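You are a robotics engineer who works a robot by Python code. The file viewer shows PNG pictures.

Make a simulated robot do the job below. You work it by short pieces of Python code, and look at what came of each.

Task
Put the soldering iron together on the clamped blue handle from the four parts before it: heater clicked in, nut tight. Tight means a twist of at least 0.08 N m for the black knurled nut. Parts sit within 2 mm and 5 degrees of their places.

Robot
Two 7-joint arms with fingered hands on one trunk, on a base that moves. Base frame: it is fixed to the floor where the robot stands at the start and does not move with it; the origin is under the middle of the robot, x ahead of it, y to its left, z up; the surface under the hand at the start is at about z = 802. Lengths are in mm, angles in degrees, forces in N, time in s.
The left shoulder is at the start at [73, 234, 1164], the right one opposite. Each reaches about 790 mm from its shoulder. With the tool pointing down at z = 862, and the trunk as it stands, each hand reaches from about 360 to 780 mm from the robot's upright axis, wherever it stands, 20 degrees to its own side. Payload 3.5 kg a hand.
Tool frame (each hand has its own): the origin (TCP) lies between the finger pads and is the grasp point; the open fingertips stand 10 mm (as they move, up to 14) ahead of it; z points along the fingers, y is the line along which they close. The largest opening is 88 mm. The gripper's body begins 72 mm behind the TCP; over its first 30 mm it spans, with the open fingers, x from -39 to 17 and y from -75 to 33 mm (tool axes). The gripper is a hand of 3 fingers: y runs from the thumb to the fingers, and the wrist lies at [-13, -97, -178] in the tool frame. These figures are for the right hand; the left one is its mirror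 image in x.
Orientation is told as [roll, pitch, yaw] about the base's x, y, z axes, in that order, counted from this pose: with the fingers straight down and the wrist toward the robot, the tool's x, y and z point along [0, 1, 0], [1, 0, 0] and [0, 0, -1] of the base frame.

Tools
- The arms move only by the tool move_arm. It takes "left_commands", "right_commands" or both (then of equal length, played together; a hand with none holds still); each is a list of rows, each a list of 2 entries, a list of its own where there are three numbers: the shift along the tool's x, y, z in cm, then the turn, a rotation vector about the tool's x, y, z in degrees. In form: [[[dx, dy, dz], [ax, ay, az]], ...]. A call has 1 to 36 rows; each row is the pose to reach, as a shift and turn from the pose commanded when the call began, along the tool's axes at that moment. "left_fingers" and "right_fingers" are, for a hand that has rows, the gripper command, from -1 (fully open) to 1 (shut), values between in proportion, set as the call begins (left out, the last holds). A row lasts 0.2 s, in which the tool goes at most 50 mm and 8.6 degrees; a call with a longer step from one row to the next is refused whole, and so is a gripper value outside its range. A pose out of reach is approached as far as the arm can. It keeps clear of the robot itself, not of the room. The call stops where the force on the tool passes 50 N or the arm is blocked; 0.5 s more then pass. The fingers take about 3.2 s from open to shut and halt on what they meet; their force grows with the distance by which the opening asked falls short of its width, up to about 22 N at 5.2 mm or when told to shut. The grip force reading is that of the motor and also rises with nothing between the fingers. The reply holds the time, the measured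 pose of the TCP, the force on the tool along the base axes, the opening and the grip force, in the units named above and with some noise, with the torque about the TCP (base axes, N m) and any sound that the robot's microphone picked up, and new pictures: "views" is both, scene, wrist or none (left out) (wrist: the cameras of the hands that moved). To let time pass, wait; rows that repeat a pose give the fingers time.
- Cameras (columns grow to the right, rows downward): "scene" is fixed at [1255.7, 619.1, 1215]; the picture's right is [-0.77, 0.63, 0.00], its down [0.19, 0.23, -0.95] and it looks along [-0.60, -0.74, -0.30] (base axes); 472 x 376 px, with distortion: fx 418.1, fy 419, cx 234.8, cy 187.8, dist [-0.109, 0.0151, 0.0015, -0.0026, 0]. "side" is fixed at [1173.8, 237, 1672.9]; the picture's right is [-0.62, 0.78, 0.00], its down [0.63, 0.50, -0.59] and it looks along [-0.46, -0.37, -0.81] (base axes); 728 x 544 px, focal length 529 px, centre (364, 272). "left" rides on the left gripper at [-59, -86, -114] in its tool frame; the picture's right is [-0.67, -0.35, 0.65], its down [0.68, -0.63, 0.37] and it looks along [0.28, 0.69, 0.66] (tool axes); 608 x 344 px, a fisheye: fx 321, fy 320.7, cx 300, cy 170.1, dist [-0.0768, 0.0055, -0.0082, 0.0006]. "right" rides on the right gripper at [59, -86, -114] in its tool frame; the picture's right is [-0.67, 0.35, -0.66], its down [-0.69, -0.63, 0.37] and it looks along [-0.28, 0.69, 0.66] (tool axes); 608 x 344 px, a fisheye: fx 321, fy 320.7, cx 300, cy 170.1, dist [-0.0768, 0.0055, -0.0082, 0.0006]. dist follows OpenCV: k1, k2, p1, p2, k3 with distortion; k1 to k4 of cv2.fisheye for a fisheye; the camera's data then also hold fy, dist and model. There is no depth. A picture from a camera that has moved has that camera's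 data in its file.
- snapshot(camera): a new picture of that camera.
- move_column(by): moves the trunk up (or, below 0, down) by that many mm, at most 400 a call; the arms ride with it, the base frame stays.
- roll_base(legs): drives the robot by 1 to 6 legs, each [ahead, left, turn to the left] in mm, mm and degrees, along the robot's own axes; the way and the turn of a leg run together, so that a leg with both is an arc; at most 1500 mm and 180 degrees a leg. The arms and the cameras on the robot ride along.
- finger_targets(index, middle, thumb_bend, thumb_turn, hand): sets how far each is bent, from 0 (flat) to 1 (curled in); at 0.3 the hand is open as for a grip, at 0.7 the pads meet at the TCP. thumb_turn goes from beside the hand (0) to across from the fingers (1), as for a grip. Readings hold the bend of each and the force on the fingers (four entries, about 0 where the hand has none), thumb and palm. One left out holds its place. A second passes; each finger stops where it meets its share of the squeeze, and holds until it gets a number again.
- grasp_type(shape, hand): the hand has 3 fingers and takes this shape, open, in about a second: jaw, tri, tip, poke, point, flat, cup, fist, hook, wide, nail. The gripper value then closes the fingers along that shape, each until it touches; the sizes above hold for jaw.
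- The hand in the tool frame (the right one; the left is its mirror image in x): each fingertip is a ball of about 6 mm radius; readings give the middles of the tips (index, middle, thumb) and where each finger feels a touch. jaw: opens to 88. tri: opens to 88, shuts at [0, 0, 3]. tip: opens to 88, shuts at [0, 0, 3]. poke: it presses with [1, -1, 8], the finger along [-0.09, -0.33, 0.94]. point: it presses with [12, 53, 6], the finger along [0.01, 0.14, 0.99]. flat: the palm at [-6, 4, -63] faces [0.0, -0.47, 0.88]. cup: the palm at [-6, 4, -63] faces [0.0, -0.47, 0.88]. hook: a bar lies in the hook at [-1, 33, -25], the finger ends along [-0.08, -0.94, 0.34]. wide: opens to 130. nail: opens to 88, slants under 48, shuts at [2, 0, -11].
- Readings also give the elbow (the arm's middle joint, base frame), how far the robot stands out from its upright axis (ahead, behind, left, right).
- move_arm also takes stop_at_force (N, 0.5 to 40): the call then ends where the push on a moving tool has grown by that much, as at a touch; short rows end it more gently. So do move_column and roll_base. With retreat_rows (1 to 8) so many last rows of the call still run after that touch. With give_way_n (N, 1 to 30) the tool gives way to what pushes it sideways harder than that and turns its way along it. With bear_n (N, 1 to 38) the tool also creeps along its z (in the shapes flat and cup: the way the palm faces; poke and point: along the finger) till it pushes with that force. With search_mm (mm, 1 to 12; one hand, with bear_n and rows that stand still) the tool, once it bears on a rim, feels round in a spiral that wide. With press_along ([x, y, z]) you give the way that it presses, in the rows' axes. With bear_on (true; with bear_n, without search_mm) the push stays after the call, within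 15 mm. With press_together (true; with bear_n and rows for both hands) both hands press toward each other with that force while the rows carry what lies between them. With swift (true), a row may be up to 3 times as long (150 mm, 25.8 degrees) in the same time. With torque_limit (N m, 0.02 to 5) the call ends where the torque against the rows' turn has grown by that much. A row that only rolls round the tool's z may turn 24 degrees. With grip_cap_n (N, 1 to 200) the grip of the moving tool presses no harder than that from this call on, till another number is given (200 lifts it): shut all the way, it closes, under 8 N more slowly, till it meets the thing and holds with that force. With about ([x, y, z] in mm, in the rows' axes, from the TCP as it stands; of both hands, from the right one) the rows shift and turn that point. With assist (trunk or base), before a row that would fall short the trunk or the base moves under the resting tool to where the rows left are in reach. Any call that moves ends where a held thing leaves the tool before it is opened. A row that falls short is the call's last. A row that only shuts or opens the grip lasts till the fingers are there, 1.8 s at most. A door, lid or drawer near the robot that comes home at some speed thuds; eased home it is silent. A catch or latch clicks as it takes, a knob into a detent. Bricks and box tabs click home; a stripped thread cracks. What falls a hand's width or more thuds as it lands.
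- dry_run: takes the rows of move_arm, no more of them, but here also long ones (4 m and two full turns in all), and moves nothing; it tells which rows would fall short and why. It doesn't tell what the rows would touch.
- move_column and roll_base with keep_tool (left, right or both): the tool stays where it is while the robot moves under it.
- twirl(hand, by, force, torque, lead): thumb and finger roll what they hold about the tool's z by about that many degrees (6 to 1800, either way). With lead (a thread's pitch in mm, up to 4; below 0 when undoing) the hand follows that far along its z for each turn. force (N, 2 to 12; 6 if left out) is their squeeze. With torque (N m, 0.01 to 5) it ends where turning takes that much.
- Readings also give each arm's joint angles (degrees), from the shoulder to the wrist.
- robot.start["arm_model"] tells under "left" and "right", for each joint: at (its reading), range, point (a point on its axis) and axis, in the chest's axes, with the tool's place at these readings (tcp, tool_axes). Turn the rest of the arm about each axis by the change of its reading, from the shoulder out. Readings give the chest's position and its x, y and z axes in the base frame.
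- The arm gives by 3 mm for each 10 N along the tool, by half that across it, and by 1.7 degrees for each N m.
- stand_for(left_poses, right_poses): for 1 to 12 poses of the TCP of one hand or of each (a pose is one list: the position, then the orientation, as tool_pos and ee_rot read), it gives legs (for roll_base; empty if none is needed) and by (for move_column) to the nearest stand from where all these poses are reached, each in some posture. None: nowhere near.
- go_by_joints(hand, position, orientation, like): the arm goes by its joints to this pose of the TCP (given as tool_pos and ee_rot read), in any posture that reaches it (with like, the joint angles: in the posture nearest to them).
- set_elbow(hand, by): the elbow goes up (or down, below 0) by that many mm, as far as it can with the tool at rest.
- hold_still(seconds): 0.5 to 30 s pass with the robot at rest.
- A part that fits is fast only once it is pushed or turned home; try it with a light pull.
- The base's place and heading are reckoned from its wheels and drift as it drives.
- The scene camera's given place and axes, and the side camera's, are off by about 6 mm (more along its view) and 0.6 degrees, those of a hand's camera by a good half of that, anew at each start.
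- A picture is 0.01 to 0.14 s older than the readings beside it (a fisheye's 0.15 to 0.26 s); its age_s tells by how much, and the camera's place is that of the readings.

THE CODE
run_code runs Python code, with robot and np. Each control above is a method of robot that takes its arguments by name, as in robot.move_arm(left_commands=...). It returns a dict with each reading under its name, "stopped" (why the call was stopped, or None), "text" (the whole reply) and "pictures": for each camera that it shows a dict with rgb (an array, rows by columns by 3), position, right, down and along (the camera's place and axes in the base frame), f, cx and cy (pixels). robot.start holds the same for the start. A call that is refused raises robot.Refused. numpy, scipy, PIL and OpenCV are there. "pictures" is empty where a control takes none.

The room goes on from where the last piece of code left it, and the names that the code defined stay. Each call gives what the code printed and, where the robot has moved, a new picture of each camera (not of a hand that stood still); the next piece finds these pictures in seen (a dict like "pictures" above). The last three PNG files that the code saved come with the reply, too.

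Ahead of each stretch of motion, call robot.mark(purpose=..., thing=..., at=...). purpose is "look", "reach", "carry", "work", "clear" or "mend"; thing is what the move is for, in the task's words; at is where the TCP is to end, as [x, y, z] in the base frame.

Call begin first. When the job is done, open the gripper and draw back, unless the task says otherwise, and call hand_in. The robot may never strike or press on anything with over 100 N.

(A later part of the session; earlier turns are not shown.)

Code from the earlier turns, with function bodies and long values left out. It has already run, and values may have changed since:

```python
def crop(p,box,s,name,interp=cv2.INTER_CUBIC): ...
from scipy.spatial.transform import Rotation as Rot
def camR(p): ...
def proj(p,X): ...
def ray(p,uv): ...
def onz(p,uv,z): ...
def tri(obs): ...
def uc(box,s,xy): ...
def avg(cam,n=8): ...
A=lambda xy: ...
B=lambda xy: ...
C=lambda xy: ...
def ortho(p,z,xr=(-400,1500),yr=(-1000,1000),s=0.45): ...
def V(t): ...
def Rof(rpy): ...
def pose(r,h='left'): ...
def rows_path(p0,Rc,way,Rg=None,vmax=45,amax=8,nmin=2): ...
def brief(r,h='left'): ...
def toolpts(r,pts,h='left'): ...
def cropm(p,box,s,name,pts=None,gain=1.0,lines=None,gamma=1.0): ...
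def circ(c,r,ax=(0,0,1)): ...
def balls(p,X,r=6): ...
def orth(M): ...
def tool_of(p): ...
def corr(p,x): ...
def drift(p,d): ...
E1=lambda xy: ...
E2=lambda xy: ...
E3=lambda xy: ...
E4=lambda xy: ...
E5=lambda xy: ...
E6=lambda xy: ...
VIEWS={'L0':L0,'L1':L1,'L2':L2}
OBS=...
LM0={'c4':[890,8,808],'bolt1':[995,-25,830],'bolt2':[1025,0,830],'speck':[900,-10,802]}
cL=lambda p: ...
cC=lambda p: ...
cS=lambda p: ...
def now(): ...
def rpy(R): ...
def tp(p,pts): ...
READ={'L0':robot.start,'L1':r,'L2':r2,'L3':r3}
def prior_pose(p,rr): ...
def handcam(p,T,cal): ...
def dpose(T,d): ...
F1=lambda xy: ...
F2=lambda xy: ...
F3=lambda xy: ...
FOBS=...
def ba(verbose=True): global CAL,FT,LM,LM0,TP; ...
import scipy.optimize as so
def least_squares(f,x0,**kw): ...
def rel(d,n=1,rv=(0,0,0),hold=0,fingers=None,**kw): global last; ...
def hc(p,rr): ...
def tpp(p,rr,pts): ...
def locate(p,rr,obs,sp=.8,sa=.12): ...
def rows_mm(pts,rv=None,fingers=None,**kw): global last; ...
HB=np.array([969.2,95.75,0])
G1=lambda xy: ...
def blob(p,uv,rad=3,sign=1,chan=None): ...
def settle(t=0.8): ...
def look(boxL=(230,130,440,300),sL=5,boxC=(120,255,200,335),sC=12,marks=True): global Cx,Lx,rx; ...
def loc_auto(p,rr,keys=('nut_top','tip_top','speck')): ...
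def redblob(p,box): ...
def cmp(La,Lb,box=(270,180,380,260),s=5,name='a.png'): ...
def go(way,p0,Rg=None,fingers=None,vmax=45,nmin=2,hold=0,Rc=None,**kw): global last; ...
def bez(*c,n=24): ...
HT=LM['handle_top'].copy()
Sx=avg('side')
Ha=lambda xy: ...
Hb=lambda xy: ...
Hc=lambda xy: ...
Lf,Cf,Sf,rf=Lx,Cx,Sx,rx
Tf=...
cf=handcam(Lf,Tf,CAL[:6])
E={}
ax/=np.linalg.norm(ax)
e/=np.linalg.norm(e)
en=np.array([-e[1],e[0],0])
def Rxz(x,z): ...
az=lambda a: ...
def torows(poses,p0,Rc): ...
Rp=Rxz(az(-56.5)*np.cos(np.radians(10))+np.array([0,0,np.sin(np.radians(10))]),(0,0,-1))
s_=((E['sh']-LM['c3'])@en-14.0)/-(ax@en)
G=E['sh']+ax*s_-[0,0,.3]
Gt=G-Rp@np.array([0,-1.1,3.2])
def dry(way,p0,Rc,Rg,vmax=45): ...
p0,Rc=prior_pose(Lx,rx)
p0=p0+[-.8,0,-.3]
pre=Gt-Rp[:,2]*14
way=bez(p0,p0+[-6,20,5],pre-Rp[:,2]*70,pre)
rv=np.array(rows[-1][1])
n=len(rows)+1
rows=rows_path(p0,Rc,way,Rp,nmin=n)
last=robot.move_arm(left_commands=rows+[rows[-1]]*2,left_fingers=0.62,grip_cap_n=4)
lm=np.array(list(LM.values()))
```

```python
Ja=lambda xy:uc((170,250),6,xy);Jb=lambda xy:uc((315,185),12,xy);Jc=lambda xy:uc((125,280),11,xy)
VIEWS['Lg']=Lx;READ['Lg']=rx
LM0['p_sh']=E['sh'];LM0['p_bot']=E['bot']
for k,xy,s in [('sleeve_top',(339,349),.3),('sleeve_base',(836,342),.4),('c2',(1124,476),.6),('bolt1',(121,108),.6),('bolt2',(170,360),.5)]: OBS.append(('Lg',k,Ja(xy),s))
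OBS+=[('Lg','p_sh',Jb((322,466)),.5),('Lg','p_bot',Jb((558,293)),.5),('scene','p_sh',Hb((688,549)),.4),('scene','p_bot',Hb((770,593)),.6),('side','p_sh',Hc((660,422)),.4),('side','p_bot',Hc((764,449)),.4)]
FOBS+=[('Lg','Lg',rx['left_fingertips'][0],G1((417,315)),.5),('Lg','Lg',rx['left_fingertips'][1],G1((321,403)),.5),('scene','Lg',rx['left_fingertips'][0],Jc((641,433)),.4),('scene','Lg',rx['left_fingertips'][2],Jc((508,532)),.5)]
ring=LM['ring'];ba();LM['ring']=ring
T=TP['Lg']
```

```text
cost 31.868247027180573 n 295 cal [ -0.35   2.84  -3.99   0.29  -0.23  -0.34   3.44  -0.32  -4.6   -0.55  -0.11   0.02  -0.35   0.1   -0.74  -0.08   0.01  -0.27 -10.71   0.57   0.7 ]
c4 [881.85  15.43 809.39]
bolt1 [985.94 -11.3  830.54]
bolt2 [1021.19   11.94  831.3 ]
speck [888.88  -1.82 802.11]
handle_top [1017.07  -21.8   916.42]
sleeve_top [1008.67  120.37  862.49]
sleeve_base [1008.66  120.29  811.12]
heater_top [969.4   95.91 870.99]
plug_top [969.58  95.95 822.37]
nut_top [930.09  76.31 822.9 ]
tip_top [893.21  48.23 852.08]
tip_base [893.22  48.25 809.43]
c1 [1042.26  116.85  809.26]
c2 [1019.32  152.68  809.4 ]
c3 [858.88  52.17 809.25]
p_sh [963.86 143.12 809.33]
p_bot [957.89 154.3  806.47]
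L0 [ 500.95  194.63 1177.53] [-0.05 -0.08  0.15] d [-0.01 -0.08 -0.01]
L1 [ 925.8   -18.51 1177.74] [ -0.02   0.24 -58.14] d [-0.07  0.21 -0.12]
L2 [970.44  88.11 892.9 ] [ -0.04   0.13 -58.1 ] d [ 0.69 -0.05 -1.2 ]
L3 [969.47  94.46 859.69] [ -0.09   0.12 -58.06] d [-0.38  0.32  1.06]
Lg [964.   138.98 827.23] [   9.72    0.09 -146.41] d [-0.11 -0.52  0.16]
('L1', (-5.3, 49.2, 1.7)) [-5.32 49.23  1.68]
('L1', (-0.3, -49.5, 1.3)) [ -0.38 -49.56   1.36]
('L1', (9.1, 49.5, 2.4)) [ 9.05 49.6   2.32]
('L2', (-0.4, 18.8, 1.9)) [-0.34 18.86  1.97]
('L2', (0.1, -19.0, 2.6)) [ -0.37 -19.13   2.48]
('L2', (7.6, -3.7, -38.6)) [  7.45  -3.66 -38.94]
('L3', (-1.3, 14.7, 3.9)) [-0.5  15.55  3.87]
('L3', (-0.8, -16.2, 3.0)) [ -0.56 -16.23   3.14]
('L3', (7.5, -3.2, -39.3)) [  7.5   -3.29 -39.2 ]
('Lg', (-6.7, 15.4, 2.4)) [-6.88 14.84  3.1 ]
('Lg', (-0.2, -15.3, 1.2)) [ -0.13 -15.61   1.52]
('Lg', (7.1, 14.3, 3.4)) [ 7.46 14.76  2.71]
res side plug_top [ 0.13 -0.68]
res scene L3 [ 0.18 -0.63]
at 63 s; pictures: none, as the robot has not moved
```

```python
lm=np.array(list(LM.values()));HT=LM['handle_top'].copy();HB=np.r_[LM['plug_top'][:2],0]
top=E['top']+[.4,.2,-.4];ax=(top-LM['p_bot']);ax/=np.linalg.norm(ax)
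e=LM['c2']-LM['c3'];e/=np.linalg.norm(e);en=np.array([-e[1],e[0],0])
s_=((LM['p_bot']-LM['c3'])@en-14.2)/-(ax@en);G=LM['p_bot']+ax*s_-[0,0,.3];print(s_,G)
Gt=G-T[1]@np.array([0,-1.0,3.1]);d=T[1].T@(Gt-T[0]);print(Gt,d)
print('tips',Gt+np.array([[-7,10,3],[7.4,8,3],[0,-9,2.6]])@T[1].T)
robot.mark(purpose='mend',thing='heater',at=Gt.tolist())
rows_mm([d*[.7,.7,.35],d*[1,1,.7],d*[1,1,.92],d,d,d])
look(boxL=(255,165,385,275),sL=8,boxC=(135,300,205,360),sC=14)
cropm(hc(Lx,rx),(170,250,380,344),6,'c.png',lm,gamma=.7);None
```

```text
20.23859120944741 [966.21 136.17 809.57]
[965.09 136.05 812.63] [ 0.54  0.74 14.9 ]
tips [[953.23 135.85 808.47]
 [962.74 125.13 810.91]
 [972.83 140.67 810.08]]
t 64.0 stopped None | tool_pos=[963.8, 136.3, 814.9] ee_rot=[9.7, 0.1, -146.4] ft_force=[-0.6, -0.8, 1.4] torque=[0.0, 0.04, -0.01] width=17.4 gripper_force=0.1 bend=[0.62, 0.63, 0.63, 1.0] finger forces=[1.3, 0.0, 0.0, 0.0, 0.0, 0.0] fingertips=[[-7.5, 14.3, 3.6], [7.1, 14.3, 3.4], [-0.2, -15.3, 1.2]]
   > left_mean force: [0.33, -0.96, 1.17]
   > left_touch: [[-11.4, 15.0, 9.6], -, -]
   > left joints allow a turn about the tool's z of: [210.0, -30.0]
at 64 s; pictures: scene, left, side, a.png, b.png, c.png
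```

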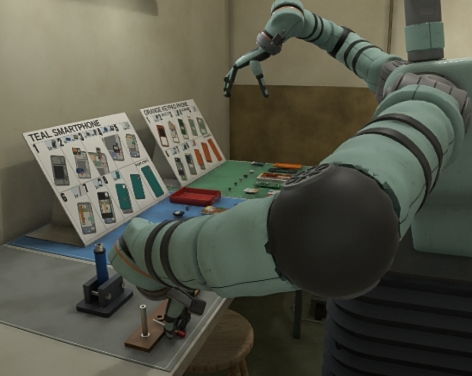

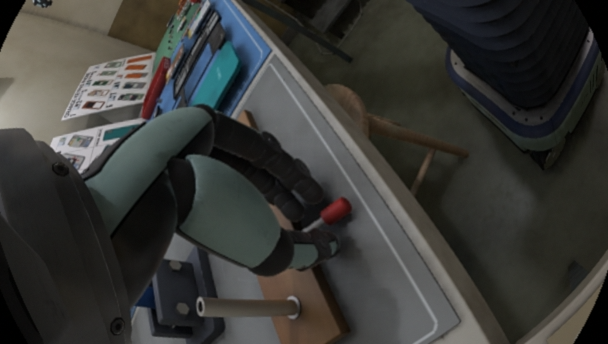

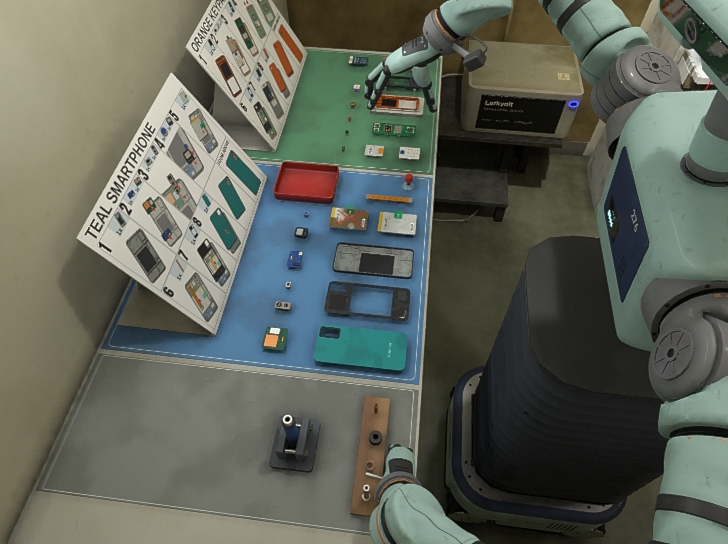

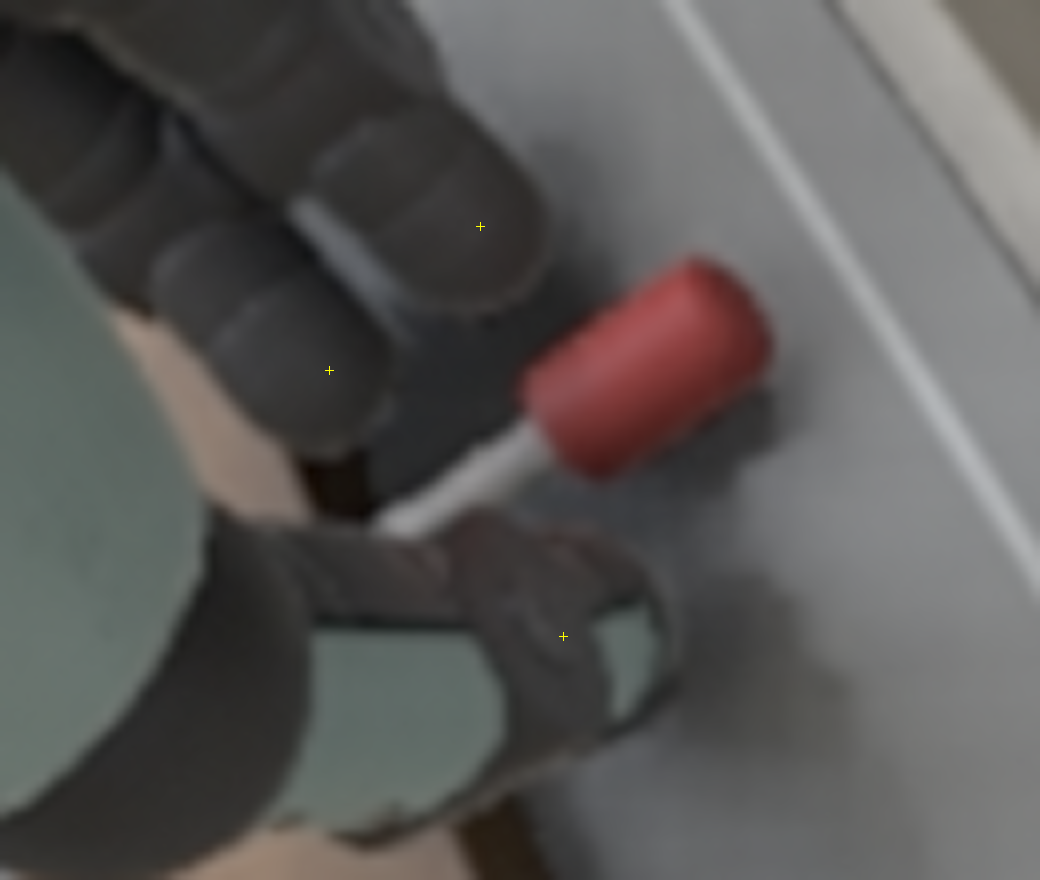

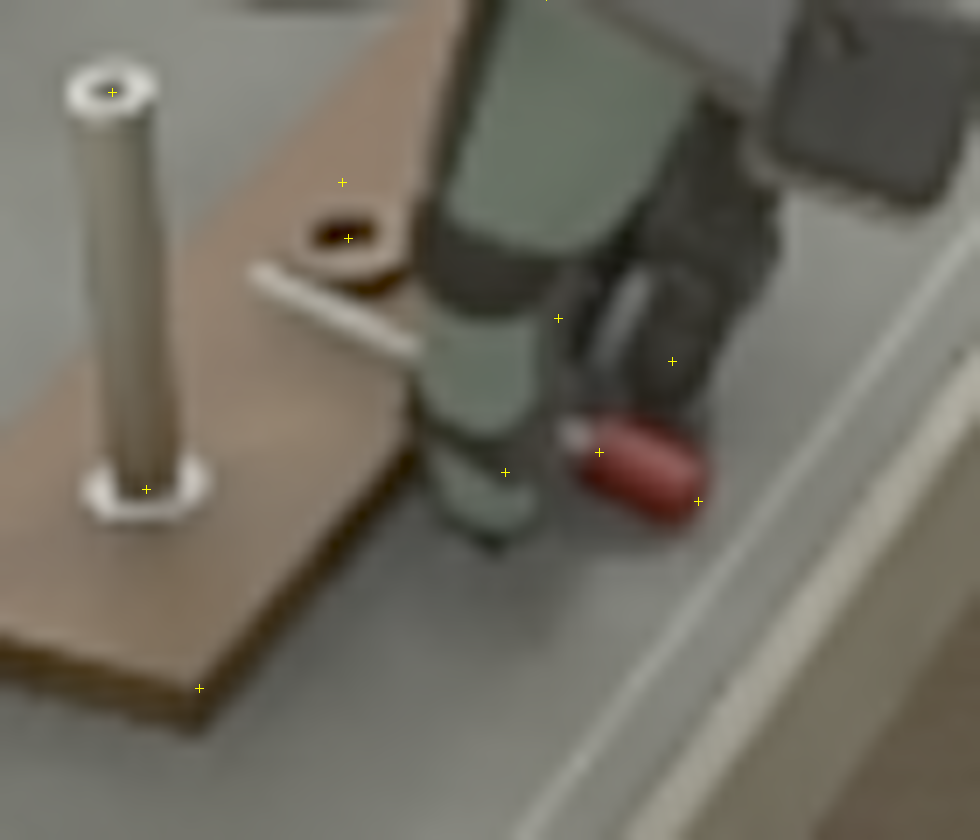

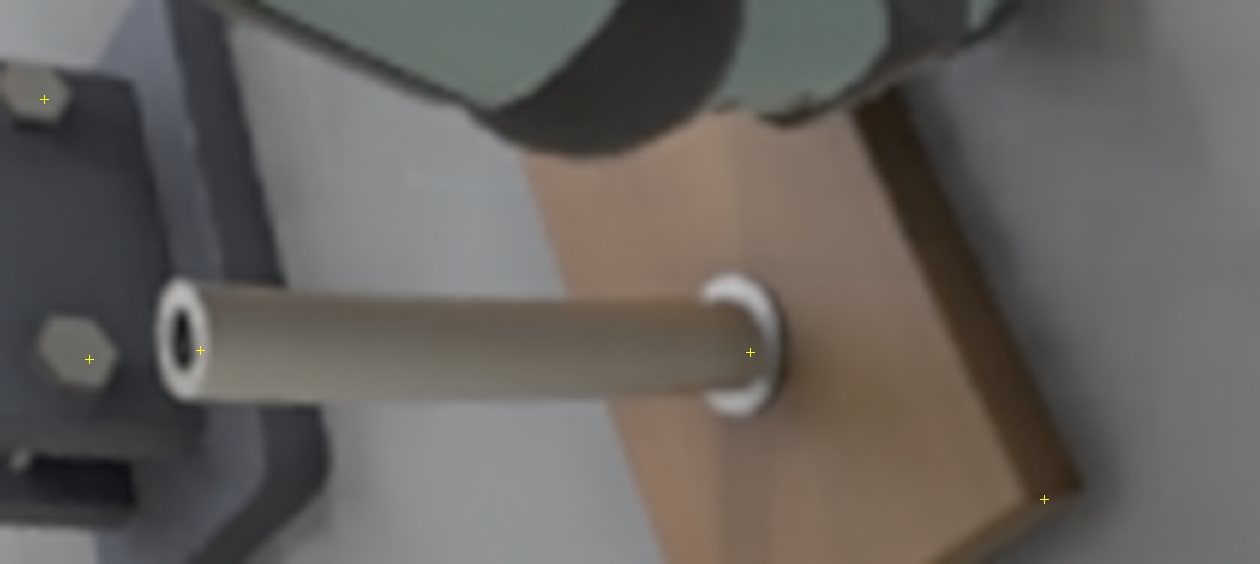

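```python
Ka=lambda xy:uc((255,165),8,xy)
T=locate(Lx,rx,[('sleeve_top',Ja((183,340)),.3),('sleeve_base',Ja((734,346)),.4),('c2',Ja((1024,493)),.6),('bolt2',Ja((82,353)),.5),('p_sh',Ka((562,430)),.5),('p_bot',Ka((738,303)),.5)],sp=1.2)
ft=T[0]+np.array([[-7,14.7,3],[7.4,14.6,2.9],[0,-15.5,2]])@T[1].T;print(ft)
for s in [0,13,20.2,27.5]: print(s,T[1].T@(LM['p_bot']+ax*s-T[0]))
```

```text
located [964.36 136.65 813.09] [   9.79    0.05 -146.34] d [ 0.57  0.97 -0.94 -0.04  0.01  0.01] cost 3.15
[[948.59 133.82 808.93]
 [956.53 122.08 811.47]
 [977.45 144.96 811.13]]
0 [-19.14  -4.39   3.42]
13 [-6.29 -2.39  3.41]
20.2 [ 0.82 -1.28  3.41]
27.5 [ 8.03 -0.15  3.41]
at 64 s; pictures: none, as the robot has not moved
```

```python
robot.mark(purpose='mend',thing='heater',at=[964.6,136.2,813.8])
rel([.5,0,-.6],n=1)
rel([0,0,0],n=1,hold=3,fingers=0.955,grip_cap_n=4)
look(boxL=(255,165,385,275),sL=8,boxC=(135,300,205,360),sC=14)
```

```text
t 64.5 stopped None | tool_pos=[964.9, 136.4, 813.8] ee_rot=[9.7, 0.1, -146.4] ft_force=[0.0, 0.7, 0.9] torque=[0.0, -0.01, 0.02] width=17.3 gripper_force=0.1 bend=[0.62, 0.63, 0.62, 1.0] finger forces=[0.0, 0.0, 0.0, 0.0, 0.0, 0.0] fingertips=[[-7.8, 14.3, 2.8], [7.1, 14.3, 3.4], [-0.2, -15.3, 1.2]]
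   > left joints allow a turn about the tool's z of: [210.0, -30.0]
t 66.1 stopped None | tool_pos=[965.0, 136.3, 813.5] ee_rot=[9.7, 0.1, -146.4] ft_force=[0.3, 0.0, 0.4] torque=[-0.05, -0.02, 0.03] width=6.6 gripper_force=3.3 bend=[0.7, 0.69, 0.67, 1.0] finger forces=[1.0, 0.5, 0.0, 0.0, 1.3, 0.0] fingertips=[[-8.1, 6.7, 3.2], [7.9, 8.4, 3.1], [-0.2, -6.9, 2.2]]
   > left_mean force: [0.23, -0.14, 0.14]
   > left_touch: [[-8.9, 2.4, 3.9], [9.5, 3.8, 4.7], [-1.0, -3.6, 4.2]]
   > left joints allow a turn about the tool's z of: [210.0, -30.0]
at 66 s; pictures: scene, left, side, a.png, b.png
```

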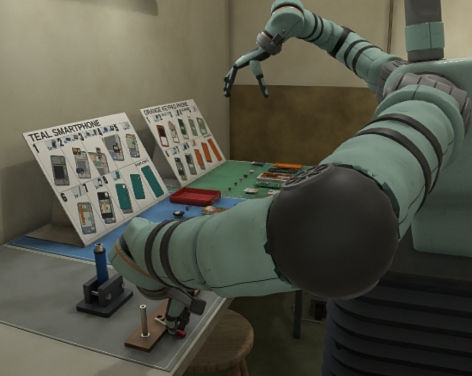

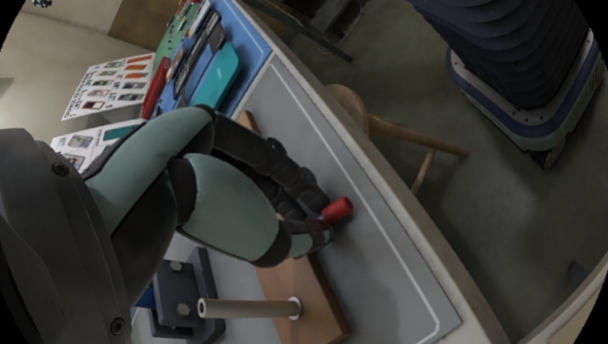

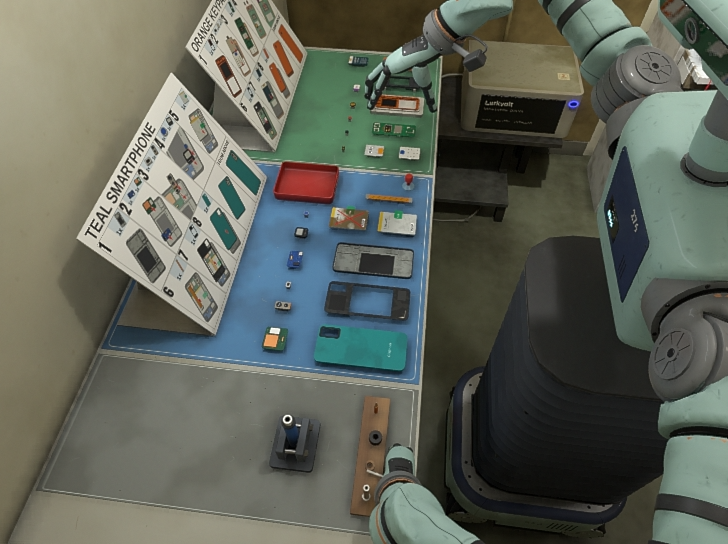

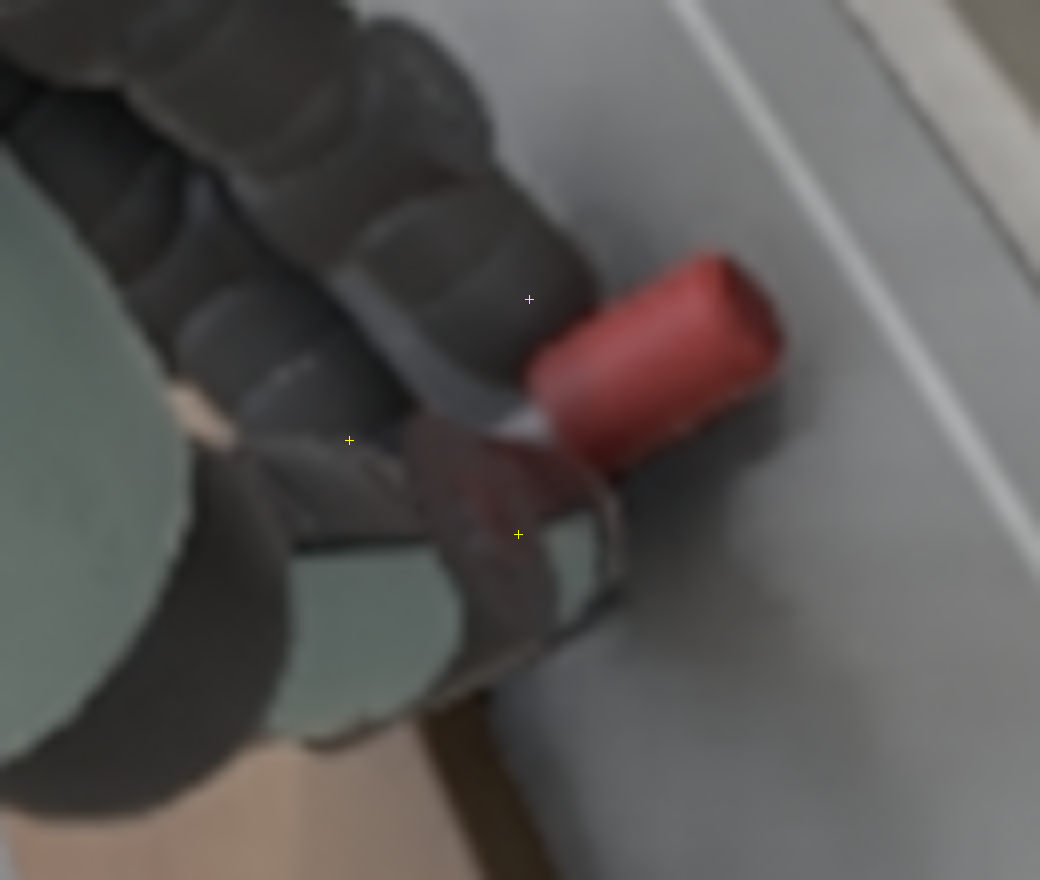

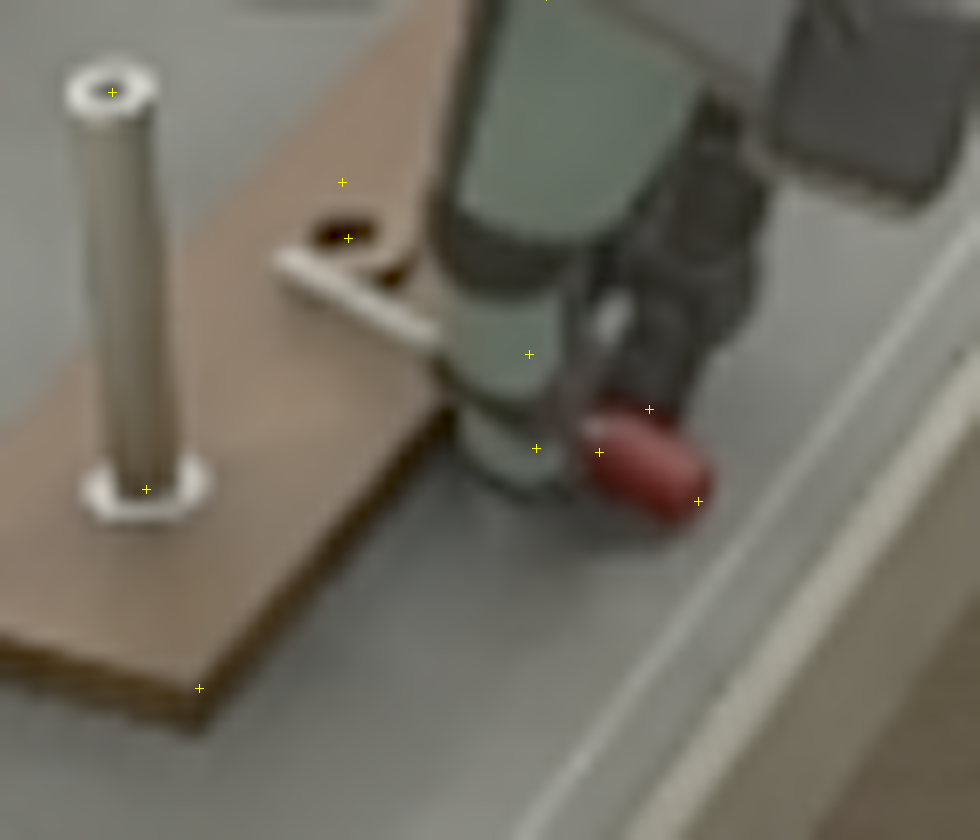

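```python
La=Lx;Ca=Cx
robot.mark(purpose='mend',thing='heater',at=[964.6,137,818.8])
rel([0,0,-5],n=2,hold=2)
Lb=avg('left');Cb=avg('scene')
last=robot.hold_still(seconds=1.5);brief(last)
look(boxL=(255,165,385,275),sL=8,boxC=(135,300,205,360),sC=14)
cmp(Lb,Lx,box=(270,175,370,265),s=5,name='a.png');cmp(Cb,Cx,box=(145,305,195,350),s=10,name='b.png');cmp(La,Lx,box=(270,175,370,265),s=5,name='c.png')
```

```text
t 67.4 stopped None | tool_pos=[963.5, 136.2, 819.5] ee_rot=[9.7, 0.1, -146.5] ft_force=[-0.5, 0.2, 0.4] torque=[-0.01, -0.03, 0.03] width=3.0 gripper_force=3.8 bend=[0.69, 0.69, 0.69, 1.0] finger forces=[1.3, 0.8, 0.0, 0.0, 2.0, 0.0] fingertips=[[-6.7, 5.3, 3.0], [6.8, 6.5, 1.5], [0.1, -6.1, 1.8]]
   > left_mean force: [-0.25, -0.26, 0.43]
   > left_touch: [[-7.8, 1.9, 5.1], [8.2, 3.3, 3.9], [-1.1, -2.1, 5.2]]
   > left joints allow a turn about the tool's z of: [210.0, -30.0]
t 68.9 stopped None | tool_pos=[963.5, 136.3, 819.4] ee_rot=[9.7, 0.1, -146.4] ft_force=[-0.1, 0.4, -0.1] torque=[0.0, -0.01, 0.01] width=2.8 gripper_force=3.3 bend=[0.7, 0.69, 0.69, 1.0] finger forces=[1.6, 0.8, 0.0, 0.1, 2.4, 0.0] fingertips=[[-8.3, 6.0, 2.6], [6.9, 8.5, 1.2], [0.1, -6.1, 1.8]]
   > left_mean force: [0.08, 0.05, -0.12]
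   > left_touch: [[-8.1, 2.0, 4.4], [8.0, 3.5, 3.8], [-0.7, -2.4, 5.0]]
at 69 s; pictures: scene, left, side, a.png, b.png, c.png
```

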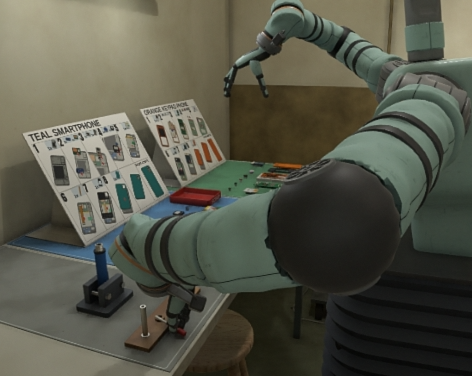

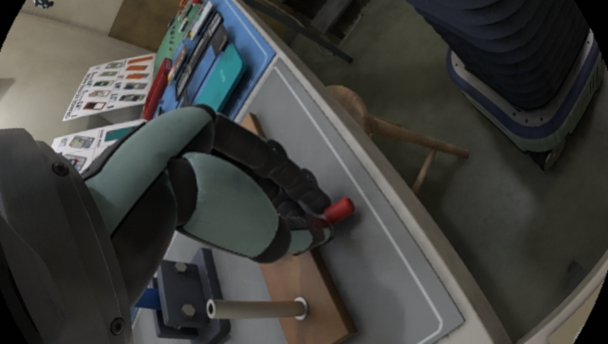

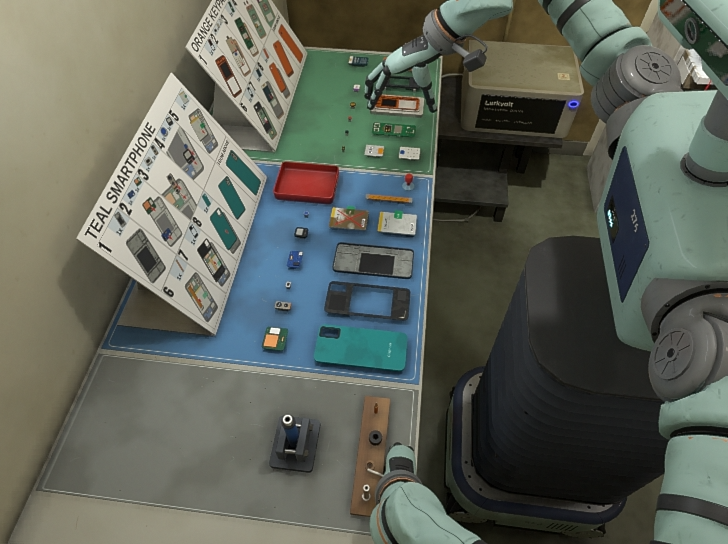

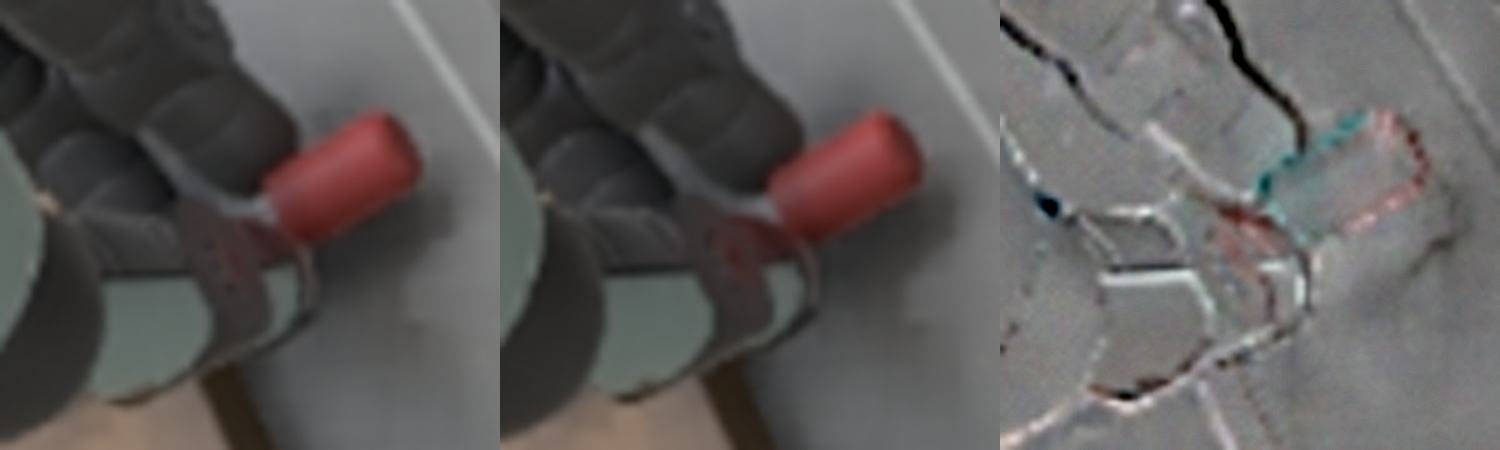

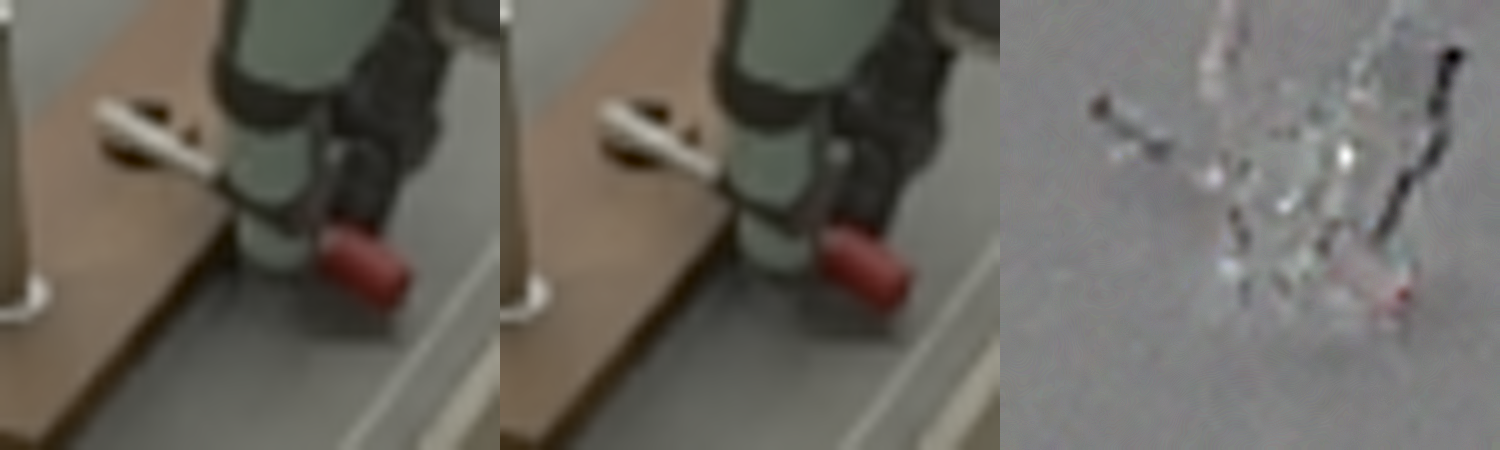

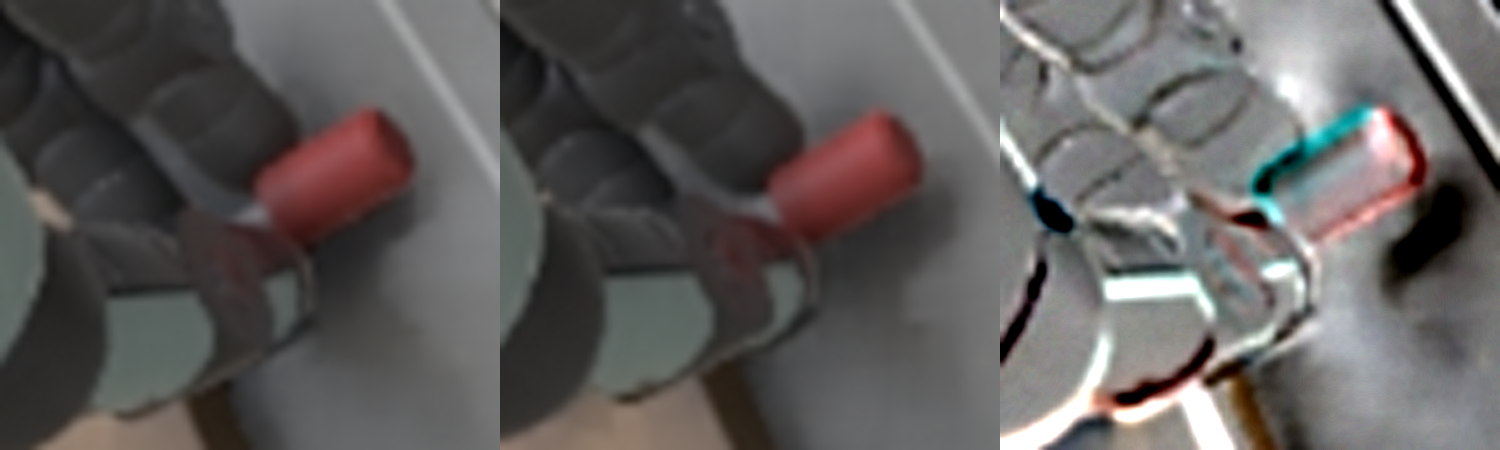

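```python
Lc=Lx;Cc=Cx
last=robot.hold_still(seconds=2.0);brief(last)
look(boxL=(255,165,385,275),sL=8,boxC=(135,300,205,360),sC=14,marks=False)
for p in [La,Lb,Lc,Lx]: print(redblob(p,(318,190,362,219)))
for p in [Ca,Cb,Cc,Cx]: print(redblob(p,(170,320,195,345)))
cmp(Lc,Lx,box=(270,175,370,265),s=5,name='c.png')
```

```text
t 70.9 stopped None | tool_pos=[963.5, 136.3, 819.4] ee_rot=[9.7, 0.1, -146.4] ft_force=[0.0, -1.0, 0.1] torque=[-0.01, 0.01, -0.01] width=2.8 gripper_force=3.2 bend=[0.7, 0.69, 0.69, 1.0] finger forces=[1.5, 0.9, 0.0, 0.0, 2.4, 0.0] fingertips=[[-8.3, 6.0, 2.6], [6.9, 8.5, 1.2], [0.1, -6.1, 1.8]]
   > left_mean force: [0.06, -0.11, 0.12]
   > left_touch: [[-7.9, 1.5, 4.9], [8.4, 2.8, 4.2], [-0.6, -2.2, 4.9]]
(array([336.88, 208.75]), np.float64(464.2582111294719))
(array([338.47, 209.15]), np.float64(442.9252391309027))
(array([339.21, 209.19]), np.float64(439.74331552619935))
(array([339.24, 209.18]), np.float64(438.2994370727976))
(array([180.6 , 332.89]), np.float64(41.585765058538954))
(array([180.87, 331.46]), np.float64(39.9669070254277))
(array([180.88, 331.43]), np.float64(42.6830486480238))
(array([180.89, 331.43]), np.float64(42.657096235916))
at 71 s; pictures: scene, side, a.png, b.png, c.png
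```

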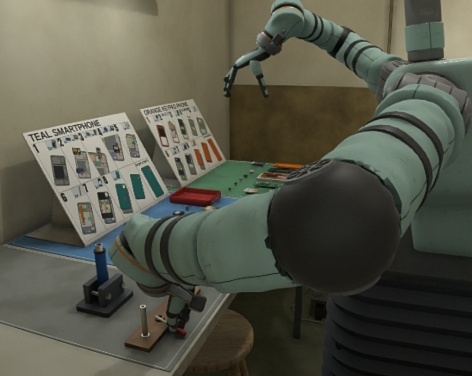

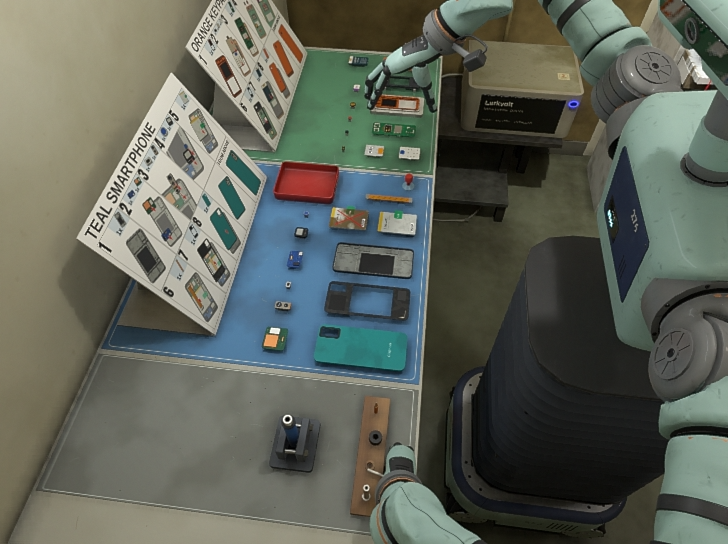

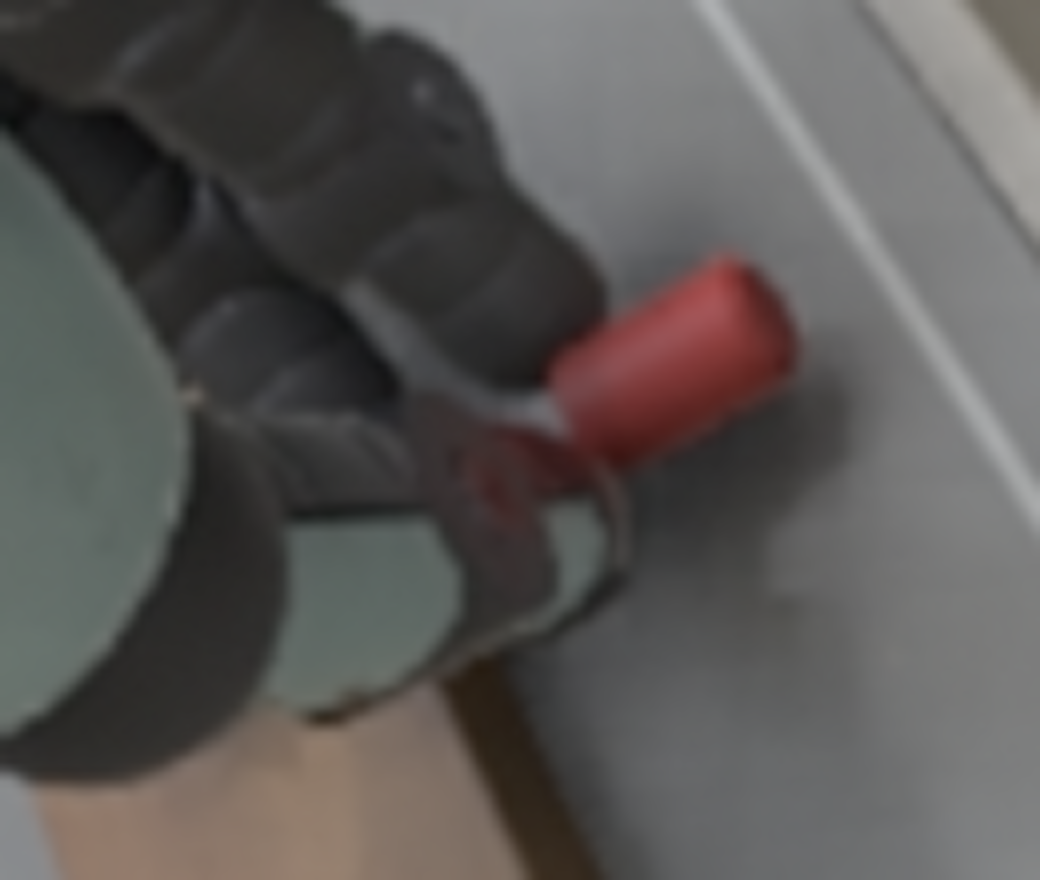

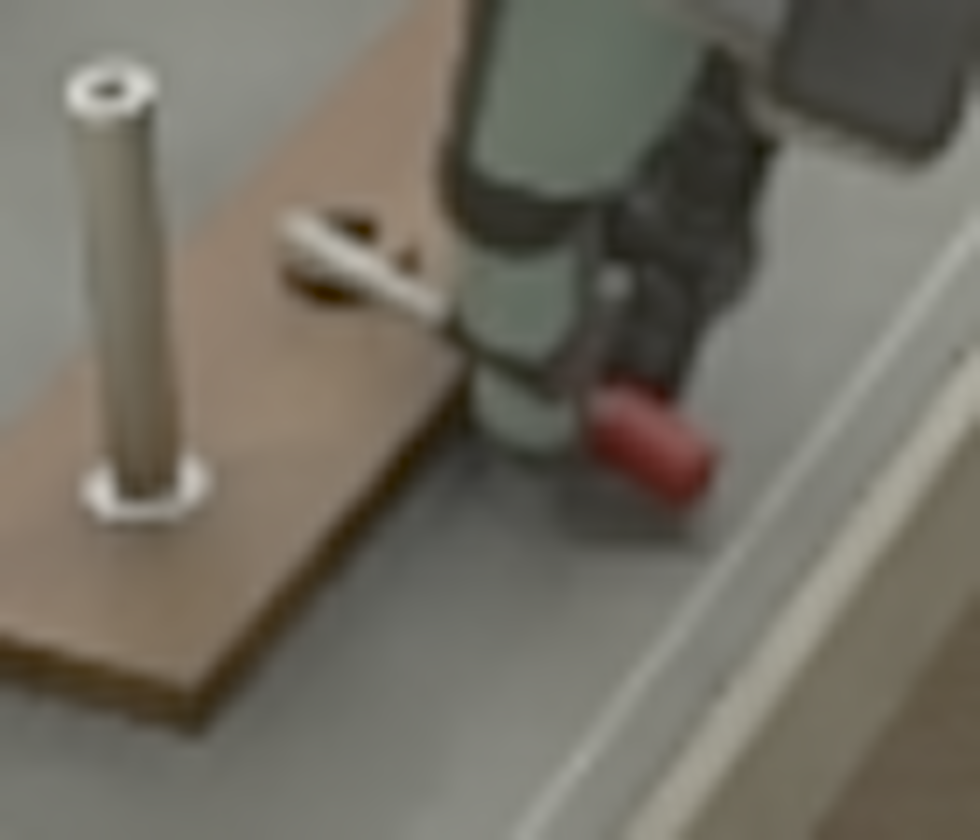

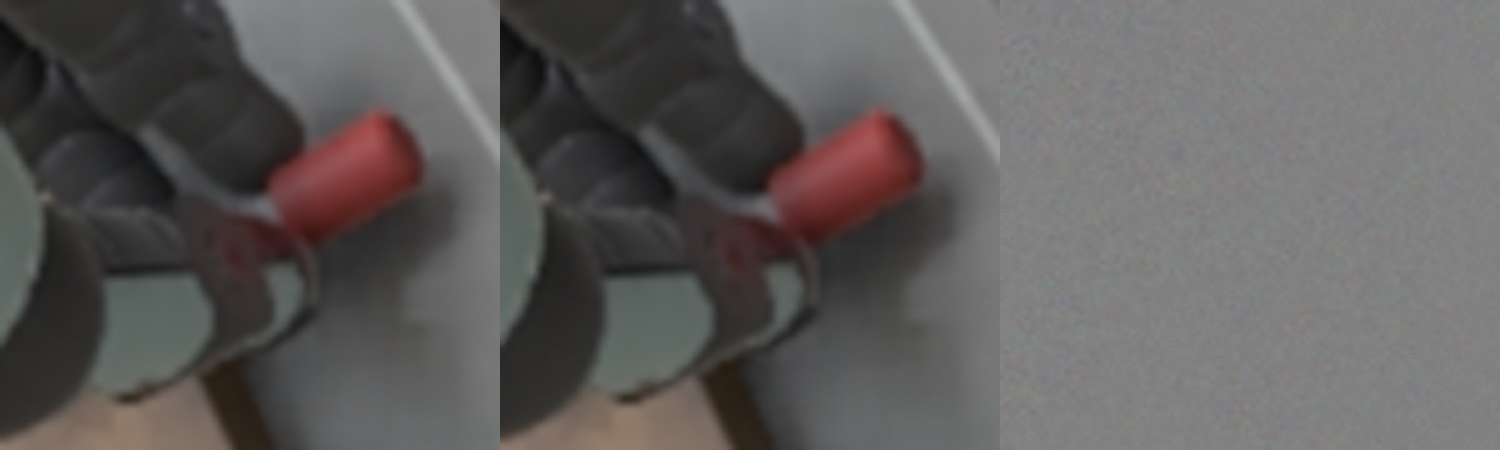

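```python
Sx=avg('side')
st=blob(Lx,(210,309),5,sign=-1);print(st)
T=locate(Lx,rx,[('sleeve_top',st,.4)],sp=.8)
Kb=lambda xy:uc((135,300),14,xy)
c=handcam(Lx,T,CAL[:6])
cropm(cS(Sx),(345,450,425,520),13,'c.png',None,gamma=.7)
cropm(c,(170,250,380,344),6,'a.png',lm,gamma=.7)
bot,rs=tri([(c,Ka((765,303))),(cC(Cx),Kb((703,482)))]);print(bot,rs,T[1].T@(bot-T[0]))
sh,rs=tri([(c,Ka((585,420))),(cC(Cx),Kb((607,418)))]);print(sh,rs,T[1].T@(sh-T[0]))
```

```text
[209.6  308.44]
located [963.67 136.01 817.44] [   9.71    0.12 -146.4 ] d [ 0.38  0.3  -0.56 -0.    0.02  0.01] cost 0.46
[956.69 153.76 808.12] [array([-0.2,  0.2]), array([0.1, 0. ])] [-19.96  -3.99   6.05]
[962.98 144.   813.86] [array([-0.3,  0.1]), array([0.1, 0.1])] [-7.54 -3.84  2.35]
at 71 s; pictures: c.png, a.png
```

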